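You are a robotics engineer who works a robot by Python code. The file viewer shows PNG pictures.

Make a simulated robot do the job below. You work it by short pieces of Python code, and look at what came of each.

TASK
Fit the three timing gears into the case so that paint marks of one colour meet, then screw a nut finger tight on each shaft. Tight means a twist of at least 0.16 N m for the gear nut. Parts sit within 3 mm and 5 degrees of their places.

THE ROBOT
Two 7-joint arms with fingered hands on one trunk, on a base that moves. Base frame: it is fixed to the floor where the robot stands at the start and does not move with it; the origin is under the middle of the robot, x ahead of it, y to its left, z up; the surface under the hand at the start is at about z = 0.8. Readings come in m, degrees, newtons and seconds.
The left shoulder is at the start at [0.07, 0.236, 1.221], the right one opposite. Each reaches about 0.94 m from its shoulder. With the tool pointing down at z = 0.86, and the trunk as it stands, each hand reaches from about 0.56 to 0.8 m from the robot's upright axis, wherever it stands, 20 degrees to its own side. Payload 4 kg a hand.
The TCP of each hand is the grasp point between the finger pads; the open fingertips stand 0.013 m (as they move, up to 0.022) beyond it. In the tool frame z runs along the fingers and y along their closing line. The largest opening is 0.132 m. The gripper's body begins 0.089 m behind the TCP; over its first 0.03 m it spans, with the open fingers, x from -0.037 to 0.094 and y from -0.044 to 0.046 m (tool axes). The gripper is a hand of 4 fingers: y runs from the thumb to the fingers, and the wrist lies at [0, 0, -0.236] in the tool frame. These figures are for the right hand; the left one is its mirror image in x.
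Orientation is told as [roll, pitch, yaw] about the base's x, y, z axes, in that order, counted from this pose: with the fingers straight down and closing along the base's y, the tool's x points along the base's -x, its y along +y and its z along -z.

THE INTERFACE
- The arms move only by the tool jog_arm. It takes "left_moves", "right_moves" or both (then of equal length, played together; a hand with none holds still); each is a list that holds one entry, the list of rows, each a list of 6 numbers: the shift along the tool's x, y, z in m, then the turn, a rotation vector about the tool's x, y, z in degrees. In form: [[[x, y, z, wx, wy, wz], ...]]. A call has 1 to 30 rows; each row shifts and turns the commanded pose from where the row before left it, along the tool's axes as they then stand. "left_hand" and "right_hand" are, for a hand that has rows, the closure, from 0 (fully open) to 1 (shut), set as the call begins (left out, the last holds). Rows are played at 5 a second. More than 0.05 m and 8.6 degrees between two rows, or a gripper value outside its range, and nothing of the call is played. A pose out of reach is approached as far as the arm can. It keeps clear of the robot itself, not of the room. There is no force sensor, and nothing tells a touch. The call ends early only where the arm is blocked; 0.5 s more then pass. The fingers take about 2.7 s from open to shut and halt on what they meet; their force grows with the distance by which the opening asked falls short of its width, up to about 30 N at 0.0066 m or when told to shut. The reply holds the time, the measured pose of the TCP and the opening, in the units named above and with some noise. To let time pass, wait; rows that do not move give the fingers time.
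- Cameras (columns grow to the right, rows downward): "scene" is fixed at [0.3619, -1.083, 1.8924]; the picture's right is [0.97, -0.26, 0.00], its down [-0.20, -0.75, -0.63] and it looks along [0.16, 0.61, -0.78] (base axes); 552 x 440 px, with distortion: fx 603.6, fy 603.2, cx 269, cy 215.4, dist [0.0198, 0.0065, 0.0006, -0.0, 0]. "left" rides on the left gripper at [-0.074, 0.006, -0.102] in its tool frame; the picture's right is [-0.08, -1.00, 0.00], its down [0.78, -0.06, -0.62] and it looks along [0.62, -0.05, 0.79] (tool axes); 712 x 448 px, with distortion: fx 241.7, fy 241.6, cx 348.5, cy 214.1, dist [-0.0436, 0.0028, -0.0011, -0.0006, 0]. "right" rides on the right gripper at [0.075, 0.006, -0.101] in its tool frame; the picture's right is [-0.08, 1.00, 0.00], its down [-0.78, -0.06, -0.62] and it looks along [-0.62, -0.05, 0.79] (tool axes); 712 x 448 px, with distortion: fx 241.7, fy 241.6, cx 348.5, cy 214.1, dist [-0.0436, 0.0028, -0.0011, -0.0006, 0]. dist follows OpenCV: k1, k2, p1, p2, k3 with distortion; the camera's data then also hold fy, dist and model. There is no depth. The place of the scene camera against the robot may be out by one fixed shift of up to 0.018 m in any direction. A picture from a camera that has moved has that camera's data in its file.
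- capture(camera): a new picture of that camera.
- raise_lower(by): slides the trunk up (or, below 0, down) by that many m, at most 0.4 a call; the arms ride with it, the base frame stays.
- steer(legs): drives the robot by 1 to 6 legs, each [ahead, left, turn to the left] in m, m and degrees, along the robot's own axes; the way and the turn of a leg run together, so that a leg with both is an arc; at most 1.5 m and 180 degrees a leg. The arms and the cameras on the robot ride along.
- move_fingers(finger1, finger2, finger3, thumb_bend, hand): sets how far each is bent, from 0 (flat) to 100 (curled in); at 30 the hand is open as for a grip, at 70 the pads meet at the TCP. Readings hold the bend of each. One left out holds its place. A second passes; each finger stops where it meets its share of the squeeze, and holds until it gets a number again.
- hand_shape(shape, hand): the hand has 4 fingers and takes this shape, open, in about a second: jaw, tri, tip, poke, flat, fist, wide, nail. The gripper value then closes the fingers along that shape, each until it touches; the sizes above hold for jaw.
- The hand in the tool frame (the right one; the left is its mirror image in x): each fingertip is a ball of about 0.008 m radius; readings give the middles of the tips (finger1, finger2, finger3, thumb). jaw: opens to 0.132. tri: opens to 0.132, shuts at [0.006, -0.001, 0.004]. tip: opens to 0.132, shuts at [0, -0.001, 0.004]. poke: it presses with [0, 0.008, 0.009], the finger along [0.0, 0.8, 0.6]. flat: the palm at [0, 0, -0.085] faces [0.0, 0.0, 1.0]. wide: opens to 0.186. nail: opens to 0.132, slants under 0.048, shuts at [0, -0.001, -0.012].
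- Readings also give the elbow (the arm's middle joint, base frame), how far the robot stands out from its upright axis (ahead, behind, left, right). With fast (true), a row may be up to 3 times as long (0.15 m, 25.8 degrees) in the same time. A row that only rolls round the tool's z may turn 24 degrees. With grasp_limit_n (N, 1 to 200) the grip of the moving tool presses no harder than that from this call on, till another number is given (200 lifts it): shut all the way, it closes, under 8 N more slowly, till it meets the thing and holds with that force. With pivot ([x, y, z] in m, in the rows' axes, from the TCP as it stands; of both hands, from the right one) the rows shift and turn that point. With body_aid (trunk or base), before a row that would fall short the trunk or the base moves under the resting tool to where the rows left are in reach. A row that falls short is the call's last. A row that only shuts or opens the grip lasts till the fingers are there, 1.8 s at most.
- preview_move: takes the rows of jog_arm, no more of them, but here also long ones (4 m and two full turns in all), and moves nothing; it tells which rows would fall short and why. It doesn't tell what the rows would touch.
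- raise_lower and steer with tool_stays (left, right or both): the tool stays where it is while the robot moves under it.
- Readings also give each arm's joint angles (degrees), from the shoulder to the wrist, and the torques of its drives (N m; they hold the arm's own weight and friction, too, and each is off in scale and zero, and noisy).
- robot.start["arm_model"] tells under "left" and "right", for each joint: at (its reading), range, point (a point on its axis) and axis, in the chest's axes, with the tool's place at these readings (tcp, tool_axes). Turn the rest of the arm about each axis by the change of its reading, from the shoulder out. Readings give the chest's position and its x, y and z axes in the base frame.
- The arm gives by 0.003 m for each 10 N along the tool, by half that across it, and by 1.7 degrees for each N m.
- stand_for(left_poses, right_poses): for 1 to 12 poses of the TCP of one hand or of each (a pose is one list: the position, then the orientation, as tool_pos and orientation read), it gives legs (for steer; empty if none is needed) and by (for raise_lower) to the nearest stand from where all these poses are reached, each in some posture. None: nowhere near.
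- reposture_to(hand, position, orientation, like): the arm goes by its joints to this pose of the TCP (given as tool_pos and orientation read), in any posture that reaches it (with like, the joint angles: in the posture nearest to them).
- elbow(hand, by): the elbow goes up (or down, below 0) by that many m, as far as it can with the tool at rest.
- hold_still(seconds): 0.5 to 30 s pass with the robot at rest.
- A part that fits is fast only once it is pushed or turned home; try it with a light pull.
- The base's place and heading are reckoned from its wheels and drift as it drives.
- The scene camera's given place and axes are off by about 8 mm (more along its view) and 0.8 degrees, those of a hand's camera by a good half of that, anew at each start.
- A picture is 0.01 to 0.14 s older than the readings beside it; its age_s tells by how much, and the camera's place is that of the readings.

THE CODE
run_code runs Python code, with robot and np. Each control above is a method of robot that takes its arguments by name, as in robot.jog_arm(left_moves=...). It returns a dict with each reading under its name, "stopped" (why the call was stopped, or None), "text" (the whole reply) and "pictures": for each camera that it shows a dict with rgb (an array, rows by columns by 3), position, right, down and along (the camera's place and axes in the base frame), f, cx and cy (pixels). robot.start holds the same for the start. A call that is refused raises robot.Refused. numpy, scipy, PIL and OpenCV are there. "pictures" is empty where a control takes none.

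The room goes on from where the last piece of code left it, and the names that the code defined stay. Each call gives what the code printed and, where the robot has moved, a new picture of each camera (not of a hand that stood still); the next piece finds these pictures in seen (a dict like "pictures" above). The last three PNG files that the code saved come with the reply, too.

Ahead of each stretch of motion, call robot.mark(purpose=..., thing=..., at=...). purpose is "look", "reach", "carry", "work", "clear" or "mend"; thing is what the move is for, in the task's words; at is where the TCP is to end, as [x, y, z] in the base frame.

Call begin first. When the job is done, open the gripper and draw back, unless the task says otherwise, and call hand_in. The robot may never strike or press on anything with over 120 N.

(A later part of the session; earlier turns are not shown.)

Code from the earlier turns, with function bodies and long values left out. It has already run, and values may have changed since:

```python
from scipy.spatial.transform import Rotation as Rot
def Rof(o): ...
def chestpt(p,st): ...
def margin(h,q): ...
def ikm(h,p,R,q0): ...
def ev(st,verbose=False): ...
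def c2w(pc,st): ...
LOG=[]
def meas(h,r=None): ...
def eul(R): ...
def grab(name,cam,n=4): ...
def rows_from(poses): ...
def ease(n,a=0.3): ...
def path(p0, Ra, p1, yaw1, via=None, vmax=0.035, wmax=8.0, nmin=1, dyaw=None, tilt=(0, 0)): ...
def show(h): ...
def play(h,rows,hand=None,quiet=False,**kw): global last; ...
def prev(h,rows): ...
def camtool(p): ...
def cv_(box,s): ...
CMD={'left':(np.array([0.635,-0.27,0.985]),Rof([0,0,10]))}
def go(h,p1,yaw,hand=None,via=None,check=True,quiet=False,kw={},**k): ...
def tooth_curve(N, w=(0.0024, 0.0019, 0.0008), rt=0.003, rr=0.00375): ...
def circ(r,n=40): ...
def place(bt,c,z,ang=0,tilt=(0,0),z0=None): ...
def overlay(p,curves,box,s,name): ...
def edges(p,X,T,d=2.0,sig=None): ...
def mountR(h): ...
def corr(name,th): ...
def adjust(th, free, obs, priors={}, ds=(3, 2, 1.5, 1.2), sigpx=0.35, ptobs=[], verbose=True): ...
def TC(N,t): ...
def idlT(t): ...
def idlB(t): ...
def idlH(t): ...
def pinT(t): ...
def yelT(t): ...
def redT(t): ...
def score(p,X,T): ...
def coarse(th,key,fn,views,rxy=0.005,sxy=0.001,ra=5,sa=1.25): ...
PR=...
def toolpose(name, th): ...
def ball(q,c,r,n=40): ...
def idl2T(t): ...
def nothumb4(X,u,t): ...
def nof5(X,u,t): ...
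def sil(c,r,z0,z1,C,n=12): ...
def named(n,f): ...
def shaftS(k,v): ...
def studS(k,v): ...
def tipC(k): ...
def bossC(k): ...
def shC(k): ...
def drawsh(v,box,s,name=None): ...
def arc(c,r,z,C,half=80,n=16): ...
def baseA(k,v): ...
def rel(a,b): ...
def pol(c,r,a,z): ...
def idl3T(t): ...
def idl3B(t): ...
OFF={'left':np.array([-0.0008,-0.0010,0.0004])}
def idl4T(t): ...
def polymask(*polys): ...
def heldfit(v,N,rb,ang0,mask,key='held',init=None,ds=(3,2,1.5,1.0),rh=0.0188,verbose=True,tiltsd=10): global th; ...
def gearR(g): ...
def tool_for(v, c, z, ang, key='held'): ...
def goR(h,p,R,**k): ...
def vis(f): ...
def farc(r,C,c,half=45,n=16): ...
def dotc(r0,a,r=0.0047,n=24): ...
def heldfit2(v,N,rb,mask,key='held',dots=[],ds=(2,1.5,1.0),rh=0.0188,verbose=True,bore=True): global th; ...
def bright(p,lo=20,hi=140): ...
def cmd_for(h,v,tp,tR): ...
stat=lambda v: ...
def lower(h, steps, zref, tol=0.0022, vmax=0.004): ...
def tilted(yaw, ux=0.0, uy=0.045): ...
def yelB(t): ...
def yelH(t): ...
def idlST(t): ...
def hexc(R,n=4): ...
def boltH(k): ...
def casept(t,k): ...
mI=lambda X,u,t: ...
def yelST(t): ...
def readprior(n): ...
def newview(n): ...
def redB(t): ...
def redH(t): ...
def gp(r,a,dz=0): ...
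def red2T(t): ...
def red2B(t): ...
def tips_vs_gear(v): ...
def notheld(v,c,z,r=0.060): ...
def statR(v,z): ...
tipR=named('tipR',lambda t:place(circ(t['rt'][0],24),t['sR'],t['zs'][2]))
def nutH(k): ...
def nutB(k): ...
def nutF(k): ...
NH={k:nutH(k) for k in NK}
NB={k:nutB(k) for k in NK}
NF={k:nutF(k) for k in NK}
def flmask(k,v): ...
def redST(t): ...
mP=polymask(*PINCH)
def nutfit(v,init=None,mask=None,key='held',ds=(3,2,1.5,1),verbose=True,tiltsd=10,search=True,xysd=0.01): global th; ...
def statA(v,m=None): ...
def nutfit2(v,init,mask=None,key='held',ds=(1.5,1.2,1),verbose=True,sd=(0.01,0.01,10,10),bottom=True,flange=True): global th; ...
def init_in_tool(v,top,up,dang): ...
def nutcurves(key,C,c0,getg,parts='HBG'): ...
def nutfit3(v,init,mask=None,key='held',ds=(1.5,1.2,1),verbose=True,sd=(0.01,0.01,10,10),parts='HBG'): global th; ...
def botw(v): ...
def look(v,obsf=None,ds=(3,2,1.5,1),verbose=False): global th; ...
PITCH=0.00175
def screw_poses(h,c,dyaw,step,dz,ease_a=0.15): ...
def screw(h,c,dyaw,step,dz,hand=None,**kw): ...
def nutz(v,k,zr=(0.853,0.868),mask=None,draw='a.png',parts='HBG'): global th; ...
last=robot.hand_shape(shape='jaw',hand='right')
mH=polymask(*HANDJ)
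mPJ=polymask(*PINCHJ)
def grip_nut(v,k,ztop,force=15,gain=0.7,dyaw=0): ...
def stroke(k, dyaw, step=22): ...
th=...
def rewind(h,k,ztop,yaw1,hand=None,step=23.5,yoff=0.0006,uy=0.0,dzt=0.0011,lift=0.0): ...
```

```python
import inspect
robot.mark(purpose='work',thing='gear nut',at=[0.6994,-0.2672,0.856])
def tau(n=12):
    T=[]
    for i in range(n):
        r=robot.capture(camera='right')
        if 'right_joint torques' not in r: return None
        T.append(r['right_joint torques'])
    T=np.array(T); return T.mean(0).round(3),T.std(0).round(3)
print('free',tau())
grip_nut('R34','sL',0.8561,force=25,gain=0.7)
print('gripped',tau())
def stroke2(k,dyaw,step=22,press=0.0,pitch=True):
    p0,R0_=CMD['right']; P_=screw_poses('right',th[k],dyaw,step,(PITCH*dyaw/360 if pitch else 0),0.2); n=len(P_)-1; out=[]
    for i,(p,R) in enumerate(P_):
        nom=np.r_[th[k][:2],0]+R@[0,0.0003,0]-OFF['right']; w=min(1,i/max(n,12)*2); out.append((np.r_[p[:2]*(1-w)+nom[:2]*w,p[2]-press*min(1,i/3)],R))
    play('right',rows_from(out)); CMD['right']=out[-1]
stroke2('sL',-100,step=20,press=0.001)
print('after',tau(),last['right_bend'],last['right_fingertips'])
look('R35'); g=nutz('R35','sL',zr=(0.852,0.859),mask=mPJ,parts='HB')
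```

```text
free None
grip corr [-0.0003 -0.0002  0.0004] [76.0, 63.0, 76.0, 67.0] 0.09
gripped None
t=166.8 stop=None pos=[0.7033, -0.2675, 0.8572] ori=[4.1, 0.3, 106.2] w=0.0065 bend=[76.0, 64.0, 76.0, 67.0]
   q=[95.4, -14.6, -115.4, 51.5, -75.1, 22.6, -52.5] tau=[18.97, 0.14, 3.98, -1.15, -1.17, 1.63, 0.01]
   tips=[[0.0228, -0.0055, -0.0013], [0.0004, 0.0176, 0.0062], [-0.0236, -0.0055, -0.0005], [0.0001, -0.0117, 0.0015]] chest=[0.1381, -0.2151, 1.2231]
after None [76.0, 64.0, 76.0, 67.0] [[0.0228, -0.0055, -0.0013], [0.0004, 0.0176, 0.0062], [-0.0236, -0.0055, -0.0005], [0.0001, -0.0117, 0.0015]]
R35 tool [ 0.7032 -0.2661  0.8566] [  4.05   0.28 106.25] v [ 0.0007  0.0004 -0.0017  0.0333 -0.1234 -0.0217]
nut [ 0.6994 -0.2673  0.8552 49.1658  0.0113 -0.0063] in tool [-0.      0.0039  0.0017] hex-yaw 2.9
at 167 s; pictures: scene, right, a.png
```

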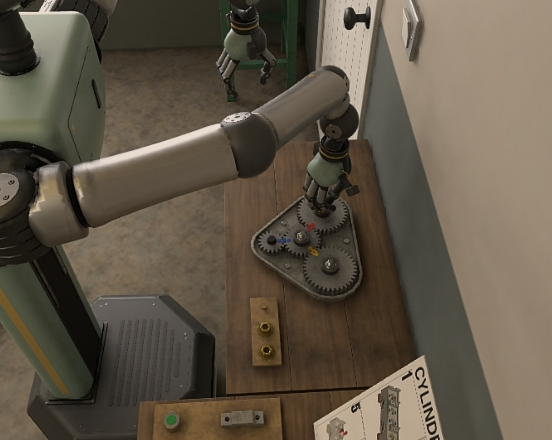

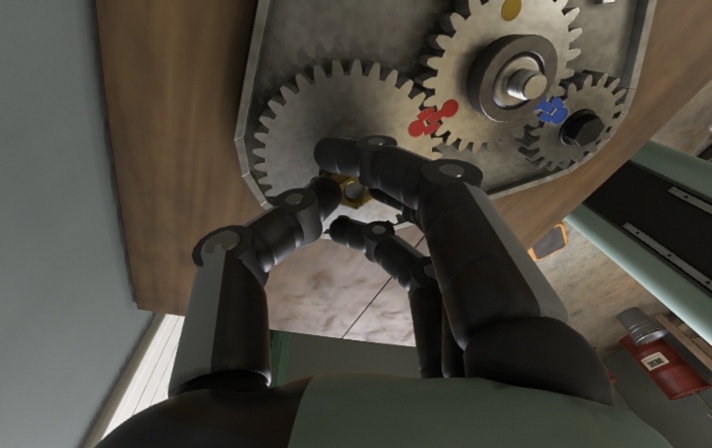

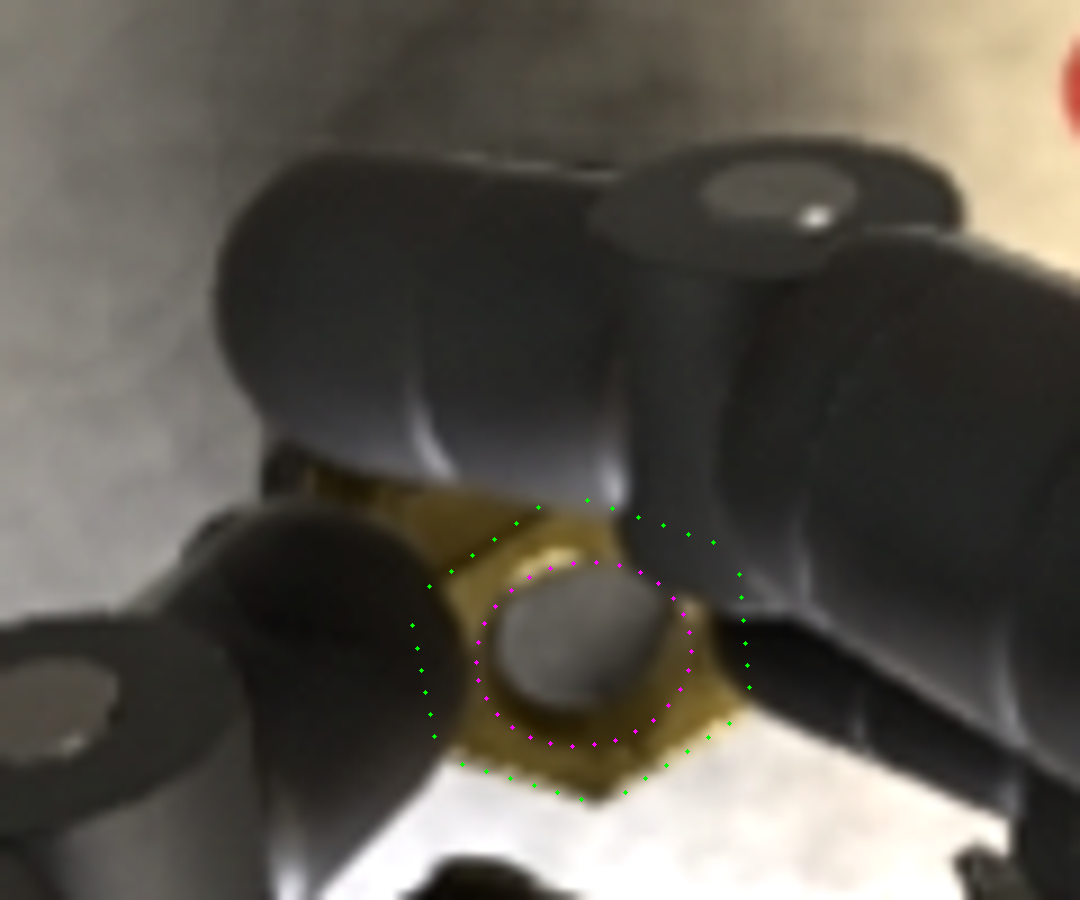

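```python
stroke2('sL',-100,step=20,press=0.0003)
look('R36'); g=nutz('R36','sL',zr=(0.852,0.859),mask=mPJ,parts='HB')
```

```text
t=168.3 stop=None pos=[0.6999, -0.2711, 0.856] ori=[3.8, 0.2, 5.7] w=0.0063 bend=[76.0, 64.0, 76.0, 67.0]
   q=[94.6, -5.6, -108.6, 63.0, -72.1, 15.2, 51.2] tau=[20.83, -2.2, 7.55, -1.45, 1.89, 0.53, 0.07]
   tips=[[0.0228, -0.0055, -0.0013], [0.0008, 0.0178, 0.0059], [-0.0236, -0.0055, -0.0005], [0.0002, -0.0124, 0.0029]] chest=[0.1347, -0.2168, 1.2169]
R36 tool [ 0.7    -0.2708  0.8561] [3.78 0.31 5.74] v [ 0.     -0.0014 -0.0014  0.0118  0.0928  0.0311]
nut [ 0.6994 -0.2672  0.8537 10.4079  0.0298 -0.049 ] in tool [0.0002 0.0035 0.0027] hex-yaw 4.7
at 168 s; pictures: scene, right, a.png
```

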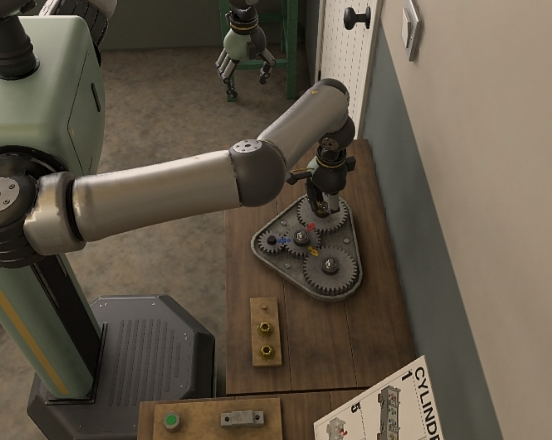

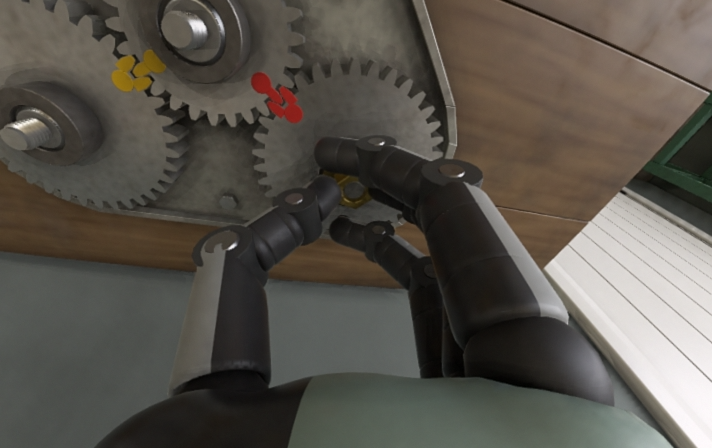

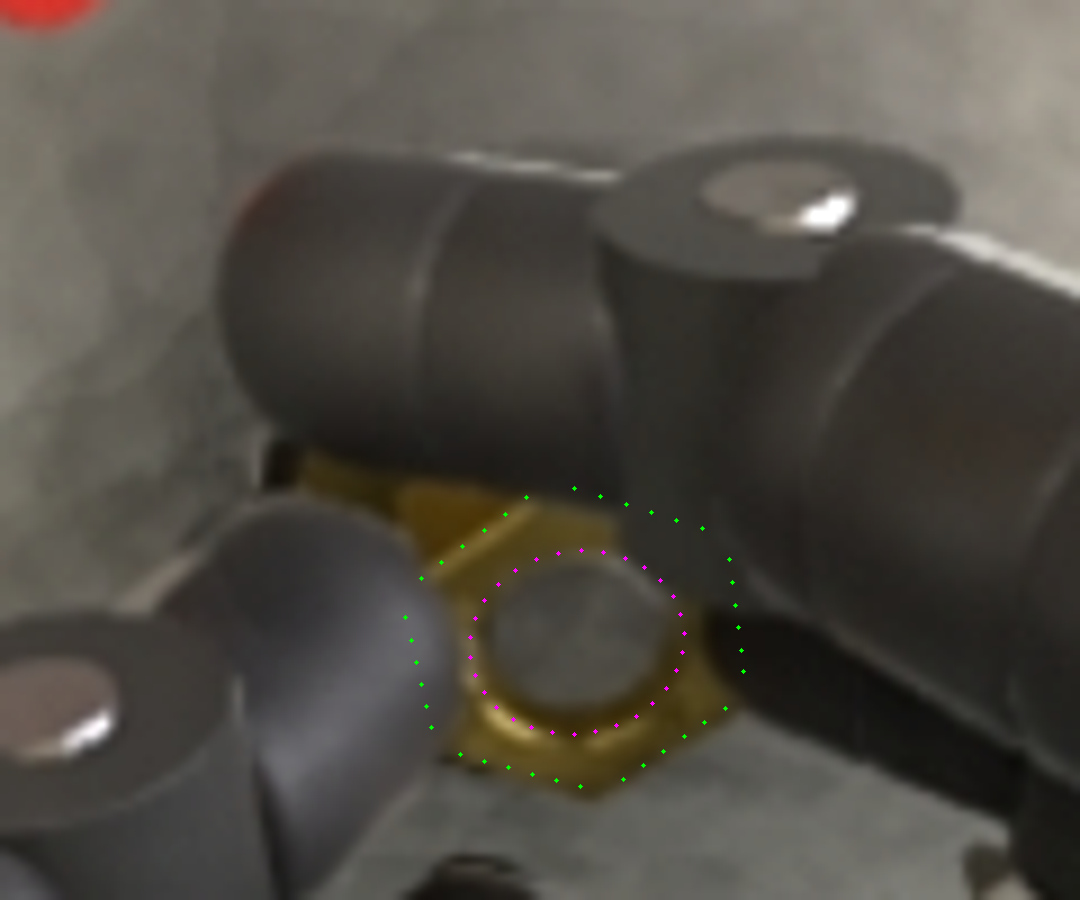

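```python
stroke2('sL',-100,step=20,press=0.0003)
look('R37'); g=nutz('R37','sL',zr=(0.851,0.859),mask=mPJ,parts='HB')
```

```text
t=169.9 stop=None pos=[0.6972, -0.2664, 0.8555] ori=[4.0, -0.1, -93.3] w=0.0067 bend=[76.0, 64.0, 76.0, 67.0]
   q=[94.7, -5.7, -107.0, 68.0, -73.7, 7.1, 154.7] tau=[22.57, 2.93, 5.39, -4.51, 1.69, -3.19, 0.43]
   tips=[[0.0228, -0.0055, -0.0013], [0.0008, 0.0178, 0.0059], [-0.0236, -0.0055, -0.0005], [0.0002, -0.0124, 0.0029]] chest=[0.1339, -0.215, 1.2137]
R37 tool [ 0.6952 -0.2676  0.8556] [  3.98  -0.11 -93.03] v [-0.0007 -0.0015 -0.0012 -0.0587  0.0878  0.2704]
nut [ 0.6994 -0.2672  0.8542 42.5933 -0.0222  0.0156] in tool [0.0006 0.0041 0.0017] hex-yaw 15.6
at 170 s; pictures: scene, right, a.png
```

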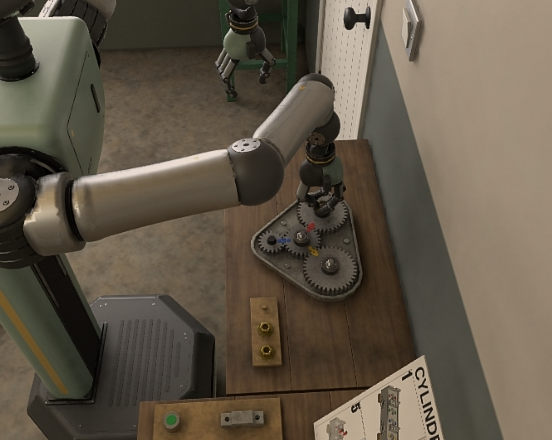

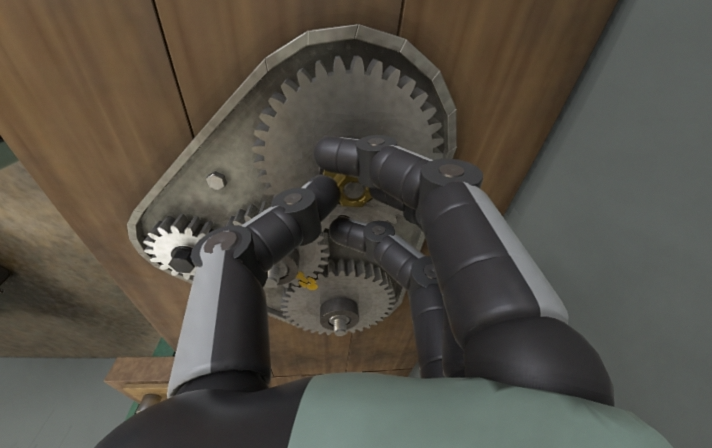

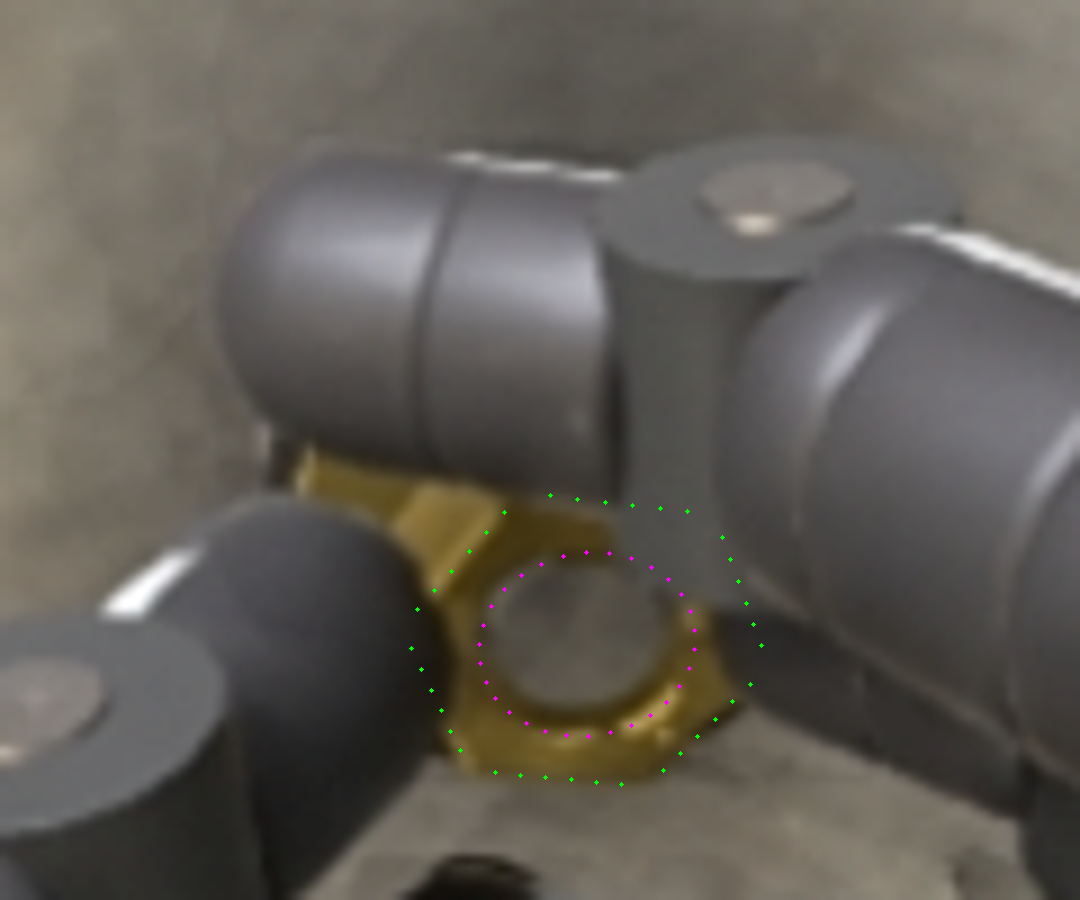

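```python
p0,R0_=CMD['right']; R1=Rot.from_euler('z',-6,degrees=True).as_matrix()@R0_; Rm=Rot.from_euler('z',-3,degrees=True).as_matrix()@R0_
play('right',rows_from([(p0,R0_),(p0,Rm),(p0,R1)])); CMD['right']=(p0,R1); print(eul(R1))
look('R38'); g=nutz('R38','sL',zr=(0.851,0.859),mask=mPJ,parts='HB')
```

```text
t=170.7 stop=None pos=[0.696, -0.2676, 0.8558] ori=[4.0, -0.4, -99.6] w=0.007 bend=[76.0, 63.0, 76.0, 67.0]
   q=[94.1, -6.1, -106.1, 67.1, -75.2, 6.1, 160.3] tau=[22.26, 2.83, 5.92, -4.09, 1.79, -2.7, 0.45]
   tips=[[0.0228, -0.0055, -0.0013], [-0.0004, 0.0186, 0.0051], [-0.0236, -0.0055, -0.0005], [0.0002, -0.0124, 0.0029]] chest=[0.1341, -0.2153, 1.2138]
[   4.00417294    0.         -100.        ]
R38 tool [ 0.6949 -0.2684  0.8558] [  3.98  -0.36 -99.28] v [ 0.0005 -0.0015 -0.0008  0.0902  0.0373  0.0981]
nut [ 0.6994 -0.2672  0.8536 32.3227 -0.0283  0.008 ] in tool [0.0018 0.0041 0.0025] hex-yaw 11.6
at 171 s; pictures: scene, right, a.png
```

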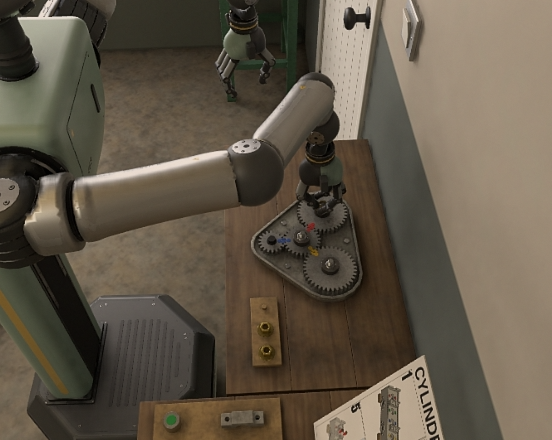

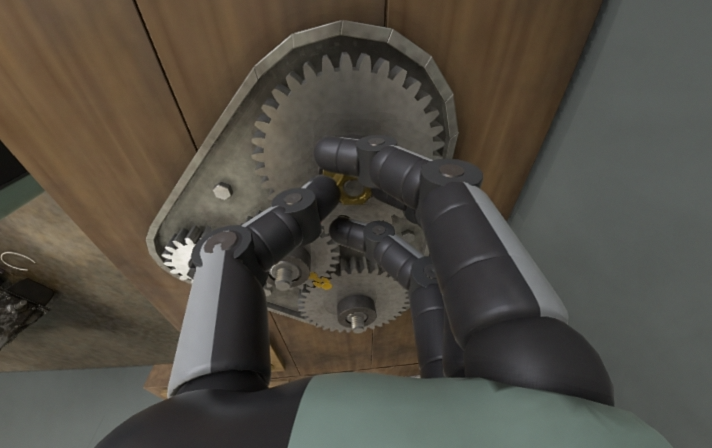

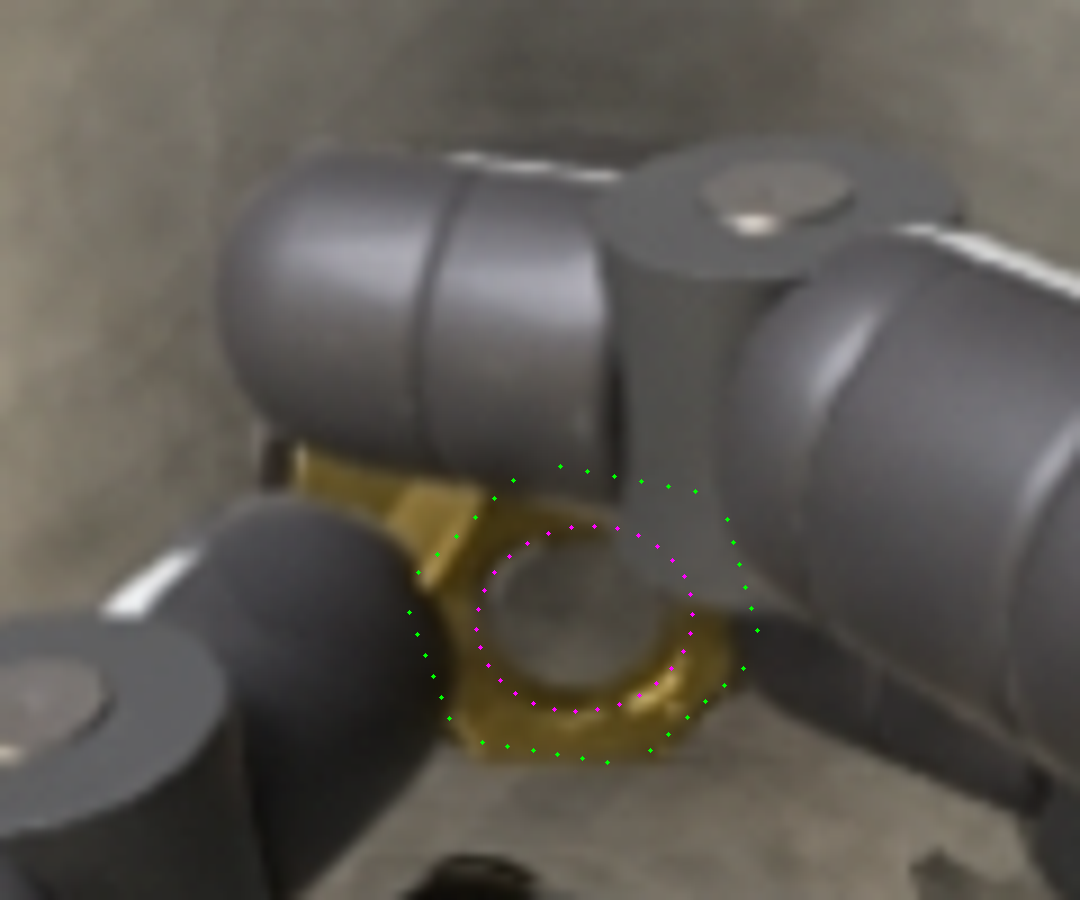

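```python
for i,l in enumerate(LOG[-32:]):
    ft=np.array(l['right_fingertips'])
    print(l['time'],l['right_shape'],l['right_tool_pos'],l['right_orientation'],'w',l['right_gripper_width'],l['right_bend'],ft[1],ft[3],l['right_joint torques'][4:])
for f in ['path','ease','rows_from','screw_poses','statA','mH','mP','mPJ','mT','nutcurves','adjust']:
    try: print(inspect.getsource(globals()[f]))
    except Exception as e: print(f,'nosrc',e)
print(th['n2'],th['n3'],th['nut'],th['sI'],th['sR'],th['sL'])
```

```text
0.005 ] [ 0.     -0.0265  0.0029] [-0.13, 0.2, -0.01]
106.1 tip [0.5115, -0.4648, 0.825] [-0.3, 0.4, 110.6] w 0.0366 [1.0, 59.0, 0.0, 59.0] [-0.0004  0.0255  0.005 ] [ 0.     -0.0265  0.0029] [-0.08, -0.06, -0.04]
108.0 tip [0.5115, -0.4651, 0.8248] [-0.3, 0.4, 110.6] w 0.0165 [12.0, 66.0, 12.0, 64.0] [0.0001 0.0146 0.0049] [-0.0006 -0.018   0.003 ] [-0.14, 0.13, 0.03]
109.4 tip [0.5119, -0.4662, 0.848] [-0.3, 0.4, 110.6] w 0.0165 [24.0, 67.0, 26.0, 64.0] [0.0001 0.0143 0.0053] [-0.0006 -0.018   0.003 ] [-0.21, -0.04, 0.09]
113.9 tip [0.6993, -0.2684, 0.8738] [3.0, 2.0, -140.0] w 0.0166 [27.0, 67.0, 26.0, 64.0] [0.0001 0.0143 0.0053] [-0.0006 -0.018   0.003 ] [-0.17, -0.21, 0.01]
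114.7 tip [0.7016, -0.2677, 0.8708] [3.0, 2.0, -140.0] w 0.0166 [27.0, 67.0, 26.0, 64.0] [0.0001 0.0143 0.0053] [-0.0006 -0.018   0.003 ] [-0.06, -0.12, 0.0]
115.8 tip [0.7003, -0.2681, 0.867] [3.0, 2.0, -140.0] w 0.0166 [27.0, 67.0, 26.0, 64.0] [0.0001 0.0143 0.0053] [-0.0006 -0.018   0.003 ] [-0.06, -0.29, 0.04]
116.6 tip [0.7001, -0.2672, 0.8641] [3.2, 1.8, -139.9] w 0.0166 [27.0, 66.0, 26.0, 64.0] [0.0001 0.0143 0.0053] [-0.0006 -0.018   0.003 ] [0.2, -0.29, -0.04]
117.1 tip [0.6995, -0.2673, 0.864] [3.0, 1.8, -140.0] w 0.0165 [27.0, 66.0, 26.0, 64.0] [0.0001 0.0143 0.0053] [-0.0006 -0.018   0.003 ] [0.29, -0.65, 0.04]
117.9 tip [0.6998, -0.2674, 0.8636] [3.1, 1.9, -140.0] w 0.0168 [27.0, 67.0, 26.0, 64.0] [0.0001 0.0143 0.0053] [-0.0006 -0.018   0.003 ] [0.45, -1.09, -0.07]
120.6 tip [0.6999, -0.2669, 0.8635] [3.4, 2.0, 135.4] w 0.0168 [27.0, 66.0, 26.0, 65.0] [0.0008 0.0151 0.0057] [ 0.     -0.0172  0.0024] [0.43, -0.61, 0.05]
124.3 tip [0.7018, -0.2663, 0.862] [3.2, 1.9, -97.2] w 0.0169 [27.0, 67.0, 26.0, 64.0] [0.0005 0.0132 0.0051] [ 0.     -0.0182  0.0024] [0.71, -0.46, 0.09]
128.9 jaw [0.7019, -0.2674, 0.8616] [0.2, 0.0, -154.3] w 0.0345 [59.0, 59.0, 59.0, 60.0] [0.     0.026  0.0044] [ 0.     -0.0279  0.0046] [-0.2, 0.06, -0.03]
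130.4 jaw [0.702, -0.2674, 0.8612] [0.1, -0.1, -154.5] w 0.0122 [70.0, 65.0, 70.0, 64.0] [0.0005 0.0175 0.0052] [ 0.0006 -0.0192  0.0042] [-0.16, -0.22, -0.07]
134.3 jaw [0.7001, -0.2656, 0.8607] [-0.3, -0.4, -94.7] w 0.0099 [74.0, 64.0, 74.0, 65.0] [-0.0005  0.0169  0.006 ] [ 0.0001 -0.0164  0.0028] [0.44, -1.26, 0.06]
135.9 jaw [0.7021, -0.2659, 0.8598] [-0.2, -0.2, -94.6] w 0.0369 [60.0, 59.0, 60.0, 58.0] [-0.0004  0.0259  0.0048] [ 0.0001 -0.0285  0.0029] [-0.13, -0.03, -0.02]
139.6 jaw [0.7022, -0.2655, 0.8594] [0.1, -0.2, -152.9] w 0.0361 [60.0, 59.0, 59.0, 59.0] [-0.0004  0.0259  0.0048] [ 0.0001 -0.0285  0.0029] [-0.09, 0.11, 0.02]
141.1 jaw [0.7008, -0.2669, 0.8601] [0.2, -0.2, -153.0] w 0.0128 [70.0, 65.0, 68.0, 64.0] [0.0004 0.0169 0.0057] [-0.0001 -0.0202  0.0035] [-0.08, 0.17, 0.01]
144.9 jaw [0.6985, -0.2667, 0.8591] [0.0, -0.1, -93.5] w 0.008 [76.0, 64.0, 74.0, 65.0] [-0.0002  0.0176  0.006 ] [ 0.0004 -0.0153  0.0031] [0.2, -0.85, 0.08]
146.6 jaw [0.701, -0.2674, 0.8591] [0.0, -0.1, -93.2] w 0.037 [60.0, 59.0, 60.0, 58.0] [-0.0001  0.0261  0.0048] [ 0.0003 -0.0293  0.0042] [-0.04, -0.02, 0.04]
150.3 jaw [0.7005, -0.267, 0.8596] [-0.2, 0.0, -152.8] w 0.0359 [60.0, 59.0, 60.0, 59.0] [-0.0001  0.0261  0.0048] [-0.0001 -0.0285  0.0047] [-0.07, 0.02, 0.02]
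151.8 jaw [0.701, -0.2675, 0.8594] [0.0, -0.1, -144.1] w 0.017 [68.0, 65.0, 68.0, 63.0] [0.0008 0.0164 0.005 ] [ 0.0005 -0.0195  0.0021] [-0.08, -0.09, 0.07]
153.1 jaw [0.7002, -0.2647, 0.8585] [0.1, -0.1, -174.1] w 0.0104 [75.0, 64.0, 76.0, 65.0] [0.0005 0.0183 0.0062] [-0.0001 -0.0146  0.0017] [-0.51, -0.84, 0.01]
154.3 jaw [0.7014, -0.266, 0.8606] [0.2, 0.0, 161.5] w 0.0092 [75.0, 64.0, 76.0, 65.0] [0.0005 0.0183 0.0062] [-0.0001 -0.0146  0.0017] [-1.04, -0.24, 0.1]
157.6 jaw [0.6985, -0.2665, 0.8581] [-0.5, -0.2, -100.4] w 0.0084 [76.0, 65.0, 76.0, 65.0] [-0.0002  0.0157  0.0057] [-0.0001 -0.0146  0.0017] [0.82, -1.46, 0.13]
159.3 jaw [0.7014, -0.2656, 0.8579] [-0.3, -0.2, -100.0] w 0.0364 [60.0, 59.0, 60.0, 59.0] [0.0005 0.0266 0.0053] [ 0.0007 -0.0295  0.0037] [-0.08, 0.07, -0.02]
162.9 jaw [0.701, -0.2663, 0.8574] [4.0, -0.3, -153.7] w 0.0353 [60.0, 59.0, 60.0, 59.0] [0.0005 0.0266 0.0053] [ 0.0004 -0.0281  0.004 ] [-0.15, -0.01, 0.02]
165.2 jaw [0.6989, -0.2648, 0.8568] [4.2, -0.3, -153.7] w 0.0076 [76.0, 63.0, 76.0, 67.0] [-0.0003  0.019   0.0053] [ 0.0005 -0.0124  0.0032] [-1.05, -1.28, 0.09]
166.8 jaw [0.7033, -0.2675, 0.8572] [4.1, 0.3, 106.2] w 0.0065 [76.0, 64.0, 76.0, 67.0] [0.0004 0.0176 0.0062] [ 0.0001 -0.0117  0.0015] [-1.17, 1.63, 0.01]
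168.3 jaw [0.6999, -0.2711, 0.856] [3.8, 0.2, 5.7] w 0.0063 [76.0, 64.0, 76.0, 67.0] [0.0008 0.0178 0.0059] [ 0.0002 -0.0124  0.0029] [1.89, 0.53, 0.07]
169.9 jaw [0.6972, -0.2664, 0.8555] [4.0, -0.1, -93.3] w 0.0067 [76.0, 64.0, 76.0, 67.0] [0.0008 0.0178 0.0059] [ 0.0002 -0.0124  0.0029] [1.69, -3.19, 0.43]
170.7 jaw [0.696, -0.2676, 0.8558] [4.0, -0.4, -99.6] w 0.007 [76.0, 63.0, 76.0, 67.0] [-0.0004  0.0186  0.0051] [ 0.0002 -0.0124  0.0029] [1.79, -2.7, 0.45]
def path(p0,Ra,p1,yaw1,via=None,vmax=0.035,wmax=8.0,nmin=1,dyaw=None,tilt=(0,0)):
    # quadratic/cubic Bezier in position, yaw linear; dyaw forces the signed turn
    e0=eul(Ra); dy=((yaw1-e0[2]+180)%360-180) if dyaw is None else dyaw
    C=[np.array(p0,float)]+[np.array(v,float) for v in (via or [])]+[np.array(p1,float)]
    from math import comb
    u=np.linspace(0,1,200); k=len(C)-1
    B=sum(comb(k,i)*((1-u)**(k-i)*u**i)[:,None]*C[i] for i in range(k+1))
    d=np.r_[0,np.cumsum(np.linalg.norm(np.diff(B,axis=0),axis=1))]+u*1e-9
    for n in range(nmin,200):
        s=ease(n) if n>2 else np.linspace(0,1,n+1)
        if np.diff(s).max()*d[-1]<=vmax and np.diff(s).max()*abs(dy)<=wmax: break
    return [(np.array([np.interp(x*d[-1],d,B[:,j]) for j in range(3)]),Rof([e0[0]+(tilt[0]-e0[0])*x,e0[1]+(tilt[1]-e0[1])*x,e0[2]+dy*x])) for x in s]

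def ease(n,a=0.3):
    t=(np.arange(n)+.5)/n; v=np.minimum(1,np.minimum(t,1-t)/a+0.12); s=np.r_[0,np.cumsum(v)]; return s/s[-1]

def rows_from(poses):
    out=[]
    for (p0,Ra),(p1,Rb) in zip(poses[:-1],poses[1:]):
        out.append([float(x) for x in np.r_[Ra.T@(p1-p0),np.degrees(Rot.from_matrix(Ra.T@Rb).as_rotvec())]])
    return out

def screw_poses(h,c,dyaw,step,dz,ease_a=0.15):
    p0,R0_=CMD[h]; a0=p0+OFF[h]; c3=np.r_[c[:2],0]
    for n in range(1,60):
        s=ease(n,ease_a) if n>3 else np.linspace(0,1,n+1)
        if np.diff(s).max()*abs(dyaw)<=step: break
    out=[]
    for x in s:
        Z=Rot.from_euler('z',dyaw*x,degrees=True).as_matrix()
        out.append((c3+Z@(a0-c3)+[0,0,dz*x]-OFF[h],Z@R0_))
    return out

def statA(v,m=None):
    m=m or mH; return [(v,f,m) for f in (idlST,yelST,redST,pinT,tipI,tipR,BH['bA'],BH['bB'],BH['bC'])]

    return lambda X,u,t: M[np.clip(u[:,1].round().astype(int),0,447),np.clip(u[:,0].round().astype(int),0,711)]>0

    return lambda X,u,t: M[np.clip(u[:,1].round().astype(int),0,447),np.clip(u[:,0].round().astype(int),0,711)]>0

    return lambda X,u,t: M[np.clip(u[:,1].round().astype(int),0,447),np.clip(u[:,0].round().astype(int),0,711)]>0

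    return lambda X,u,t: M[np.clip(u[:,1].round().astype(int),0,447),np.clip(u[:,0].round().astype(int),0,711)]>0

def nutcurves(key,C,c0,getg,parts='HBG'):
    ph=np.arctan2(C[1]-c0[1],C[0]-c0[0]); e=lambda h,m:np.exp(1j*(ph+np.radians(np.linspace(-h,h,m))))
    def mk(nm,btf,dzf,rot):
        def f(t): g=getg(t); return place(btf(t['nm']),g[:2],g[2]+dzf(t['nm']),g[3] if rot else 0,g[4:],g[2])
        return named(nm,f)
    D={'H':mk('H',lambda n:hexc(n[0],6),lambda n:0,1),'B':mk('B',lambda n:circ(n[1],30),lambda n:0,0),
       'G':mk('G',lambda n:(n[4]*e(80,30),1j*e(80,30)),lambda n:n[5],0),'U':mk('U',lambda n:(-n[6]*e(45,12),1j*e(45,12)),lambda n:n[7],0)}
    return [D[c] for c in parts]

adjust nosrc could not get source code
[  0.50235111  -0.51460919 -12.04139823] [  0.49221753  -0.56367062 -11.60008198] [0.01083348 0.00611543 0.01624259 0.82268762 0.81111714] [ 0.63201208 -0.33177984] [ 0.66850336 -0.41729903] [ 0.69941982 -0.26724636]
at 171 s; pictures: none, as the robot has not moved
```

```python
def path2(h,p1,yaw1,dy,via=None,tilt=(0,0),wmax=8.3,vmax=0.035,a=0.13,n=None):
    from math import comb
    p0,Ra=CMD[h]; e0=eul(Ra)
    C=[np.array(p0,float)]+[np.array(v,float) for v in (via or [])]+[np.array(p1,float)]
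    u=np.linspace(0,1,400); k=len(C)-1
    B=sum(comb(k,i)*((1-u)**(k-i)*u**i)[:,None]*C[i] for i in range(k+1))
    d=np.r_[0,np.cumsum(np.linalg.norm(np.diff(B,axis=0),axis=1))]+u*1e-9
    dy=(yaw1-e0[2]-dy+180)%360-180+dy
    for n in range(3,200):
        s=ease(n,0.3); sy=ease(n,a)
        if np.diff(s).max()*d[-1]<=vmax and np.diff(sy).max()*abs(dy)<=wmax: break
    return [(np.array([np.interp(x*d[-1],d,B[:,j]) for j in range(3)]),Rof([e0[0]+(tilt[0]-e0[0])*x,e0[1]+(tilt[1]-e0[1])*x,e0[2]+dy*y])) for x,y in zip(s,sy)]
tgt=np.r_[th['n2'][:2],0.850]
P_=path2('right',tgt,108,208,via=[[0.6995,-0.2675,0.95],[0.5024,-0.5146,0.94]])
rows=rows_from(P_); print(len(rows)); print(np.array([np.r_[p,eul(R)[2]] for p,R in P_]).round(3)[:12])
t=robot.preview_move(right_moves=[rows])['text']; print(t)
if t.startswith('every row is in reach') and len(rows)<=30:
    robot.mark(purpose='clear',thing='gear nut',at=[0.6994,-0.2672,0.856])
    play('right',[[0]*6],hand=0.73)
    robot.mark(purpose='reach',thing='gear nut',at=[0.5024,-0.5146,0.824])
    play('right',rows); CMD['right']=P_[-1]
    grab('R39','right'); newview('R39')
```

```text
28
[[   0.7     -0.267    0.855 -100.   ]
 [   0.7     -0.267    0.858  -97.875]
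 [   0.699   -0.268    0.863  -93.482]
 [   0.698   -0.269    0.87   -86.821]
 [   0.695   -0.273    0.878  -78.564]
 [   0.69    -0.279    0.887  -70.308]
 [   0.684   -0.287    0.895  -62.051]
 [   0.675   -0.298    0.902  -53.795]
 [   0.665   -0.31     0.909  -45.538]
 [   0.655   -0.323    0.914  -37.282]
 [   0.644   -0.337    0.917  -29.026]
 [   0.633   -0.35     0.92   -20.769]]
every row is in reach
right fingertips at the last pose, as now bent (base frame): [[0.516, -0.534, 0.851], [0.485, -0.52, 0.844], [0.501, -0.49, 0.851], [0.516, -0.51, 0.847]]
t=172.4 stop=None pos=[0.7011, -0.267, 0.854] ori=[4.0, 0.1, -100.0] w=0.0365 bend=[60.0, 58.0, 59.0, 59.0]
   q=[93.9, -6.1, -106.0, 66.6, -74.8, 6.1, 160.4] tau=[21.53, 0.9, 5.28, -1.52, -0.03, -0.15, 0.0]
   tips=[[0.0222, 0.0252, 0.0047], [-0.0001, 0.0284, 0.0046], [-0.0226, 0.0256, 0.0045], [0.0, -0.0282, 0.0028]] chest=[0.1367, -0.2157, 1.2123]
t=179.1 stop=None pos=[0.5046, -0.513, 0.8496] ori=[0.2, 0.2, 108.2] w=0.0349 bend=[59.0, 59.0, 59.0, 59.0]
   q=[110.3, 39.4, -127.2, 122.6, -61.9, 0.7, -43.1] tau=[16.85, -0.79, 5.46, -0.55, -0.2, 0.13, 0.07]
   tips=[[0.0226, 0.0261, 0.0046], [-0.0005, 0.0255, 0.0054], [-0.0226, 0.0256, 0.0045], [0.0, -0.0282, 0.0028]] chest=[0.1355, -0.2177, 1.2171]
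at 179 s; pictures: scene, right
```

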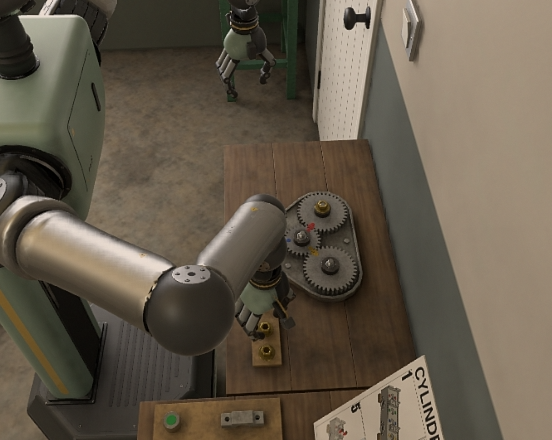

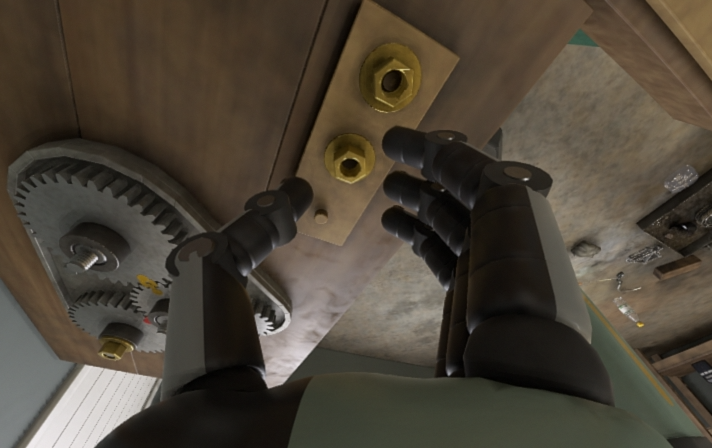

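```python
def obsN(v,ks):
    o=[(v,yelST,mH),(v,tipR,mH)]
    for k in ks: o+=[(v,NH[k],mH),(v,NB[k],mH),(v,NF[k],flmask(k,v))]
    return o
v='R39'
th=adjust(th,['v_'+v],obsN(v,['n2','n3']),PR,ds=(4,3,2,1.5,1),verbose=True); pos,Rt=toolpose(v,th); print(pos.round(4),eul(Rt).round(2),th['v_'+v].round(4))
print('n2 in tool',(Rt.T@(np.r_[th['n2'][:2],th['nut'][3]]-pos)).round(4))
cs=[f(th)[0] for _,f,_ in obsN(v,['n2','n3'])]
overlay(bright(corr(v,th),0,170),cs,(290,30,450,240),5,'a.png')
overlay(bright(corr(v,th),0,170),cs,(0,150,200,370),5,'b.png')
```

```text
R39:yelST:270/0.14 R39:tipR:16/0.63 R39:n2H:0/0.00 R39:n2B:0/0.00 R39:n2F:26/0.47 R39:n3H:24/0.24 R39:n3B:22/0.59 R39:n3F:31/0.36
v_R39 [ 0.0007 -0.      0.0001 -0.082  -0.0505  0.075 ] +- [0.0001 0.0001 0.0001 0.0407 0.0429 0.0209]
[ 0.5038 -0.5128  0.8498] [  0.21   0.2  108.16] [ 0.0007 -0.      0.0001 -0.082  -0.0505  0.075 ]
n2 in tool [0.0012 0.0018 0.0272]
at 179 s; pictures: a.png, b.png
```

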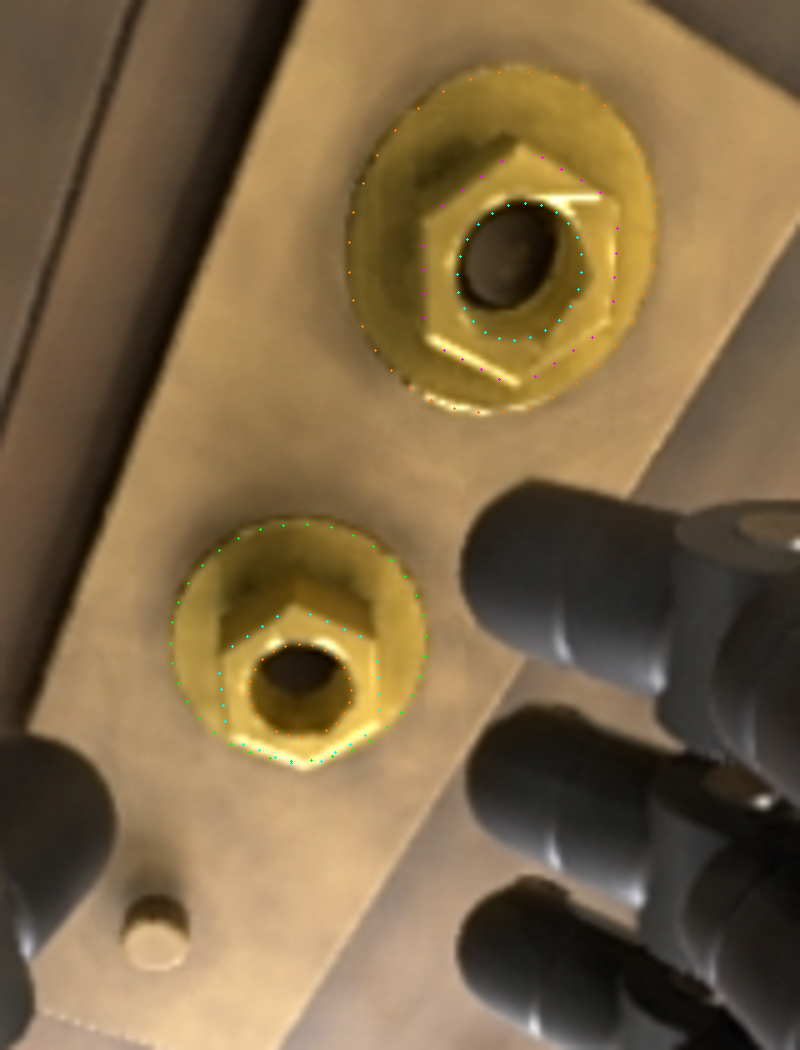

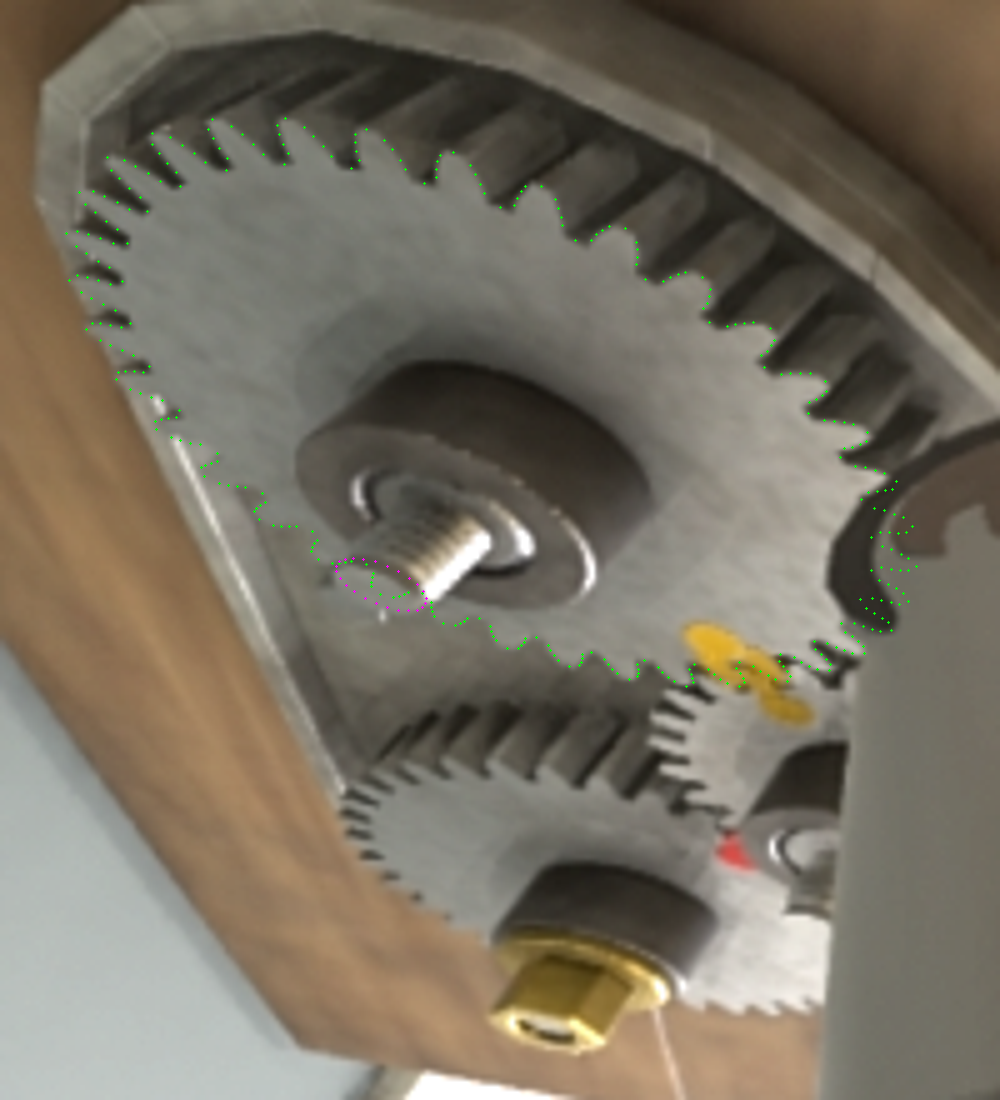

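```python
tR=tilted(108.0,0.0,0.05); tp=np.r_[th['n2'][:2],0.8242]+tR@[0,0.0009,0]
p,R=cmd_for('right','R39',tp,tR); print(p.round(4),eul(R).round(2))
goR('right',p,R,vmax=0.007,quiet=False)
grab('R40','right'); newview('R40'); v='R40'
th=adjust(th,['v_'+v],obsN(v,['n3'])+[(v,NH['n2'],mP),(v,NB['n2'],mP)],PR,ds=(3,2,1.5,1),verbose=True); pos,Rt=toolpose(v,th); print(pos.round(4),eul(Rt).round(2),th['v_'+v].round(4))
print('n2 in tool',(Rt.T@(np.r_[th['n2'][:2],th['nut'][3]]-pos)).round(4))
cs=[f(th)[0] for _,f,_ in obsN(v,['n2','n3'])]
overlay(bright(corr(v,th),0,170),cs,(290,30,450,240),5,'a.png')
```

```text
[ 0.5001 -0.5167  0.8244] [  2.66  -0.19 107.83]
t=180.5 stop=None pos=[0.5009, -0.5167, 0.8247] ori=[2.7, -0.4, 107.8] w=0.0349 bend=[59.0, 59.0, 59.0, 59.0]
   q=[106.1, 38.7, -126.2, 119.2, -63.0, 0.9, -44.9] tau=[16.7, -1.42, 5.01, -0.46, -0.12, 0.11, -0.03]
   tips=[[0.0226, 0.0261, 0.0046], [-0.0005, 0.0255, 0.0054], [-0.0226, 0.0256, 0.0045], [0.0, -0.0282, 0.0028]] chest=[0.136, -0.2173, 1.2148]
rows 5
R40:yelST:241/0.16 R40:tipR:10/0.59 R40:n3H:19/0.21 R40:n3B:22/0.55 R40:n3F:26/0.43 R40:n2H:18/0.38 R40:n2B:19/0.33
v_R40 [ 0.0003  0.0007  0.0005 -0.0808  0.0655 -0.0719] +- [0.0001 0.0001 0.0001 0.0357 0.0431 0.0233]
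[ 0.5001 -0.516   0.8246] [  2.8   -0.34 107.79] [ 0.0003  0.0007  0.0005 -0.0808  0.0655 -0.0719]
n2 in tool [-0.0006 -0.0027  0.0017]
at 181 s; pictures: scene, right, a.png
```

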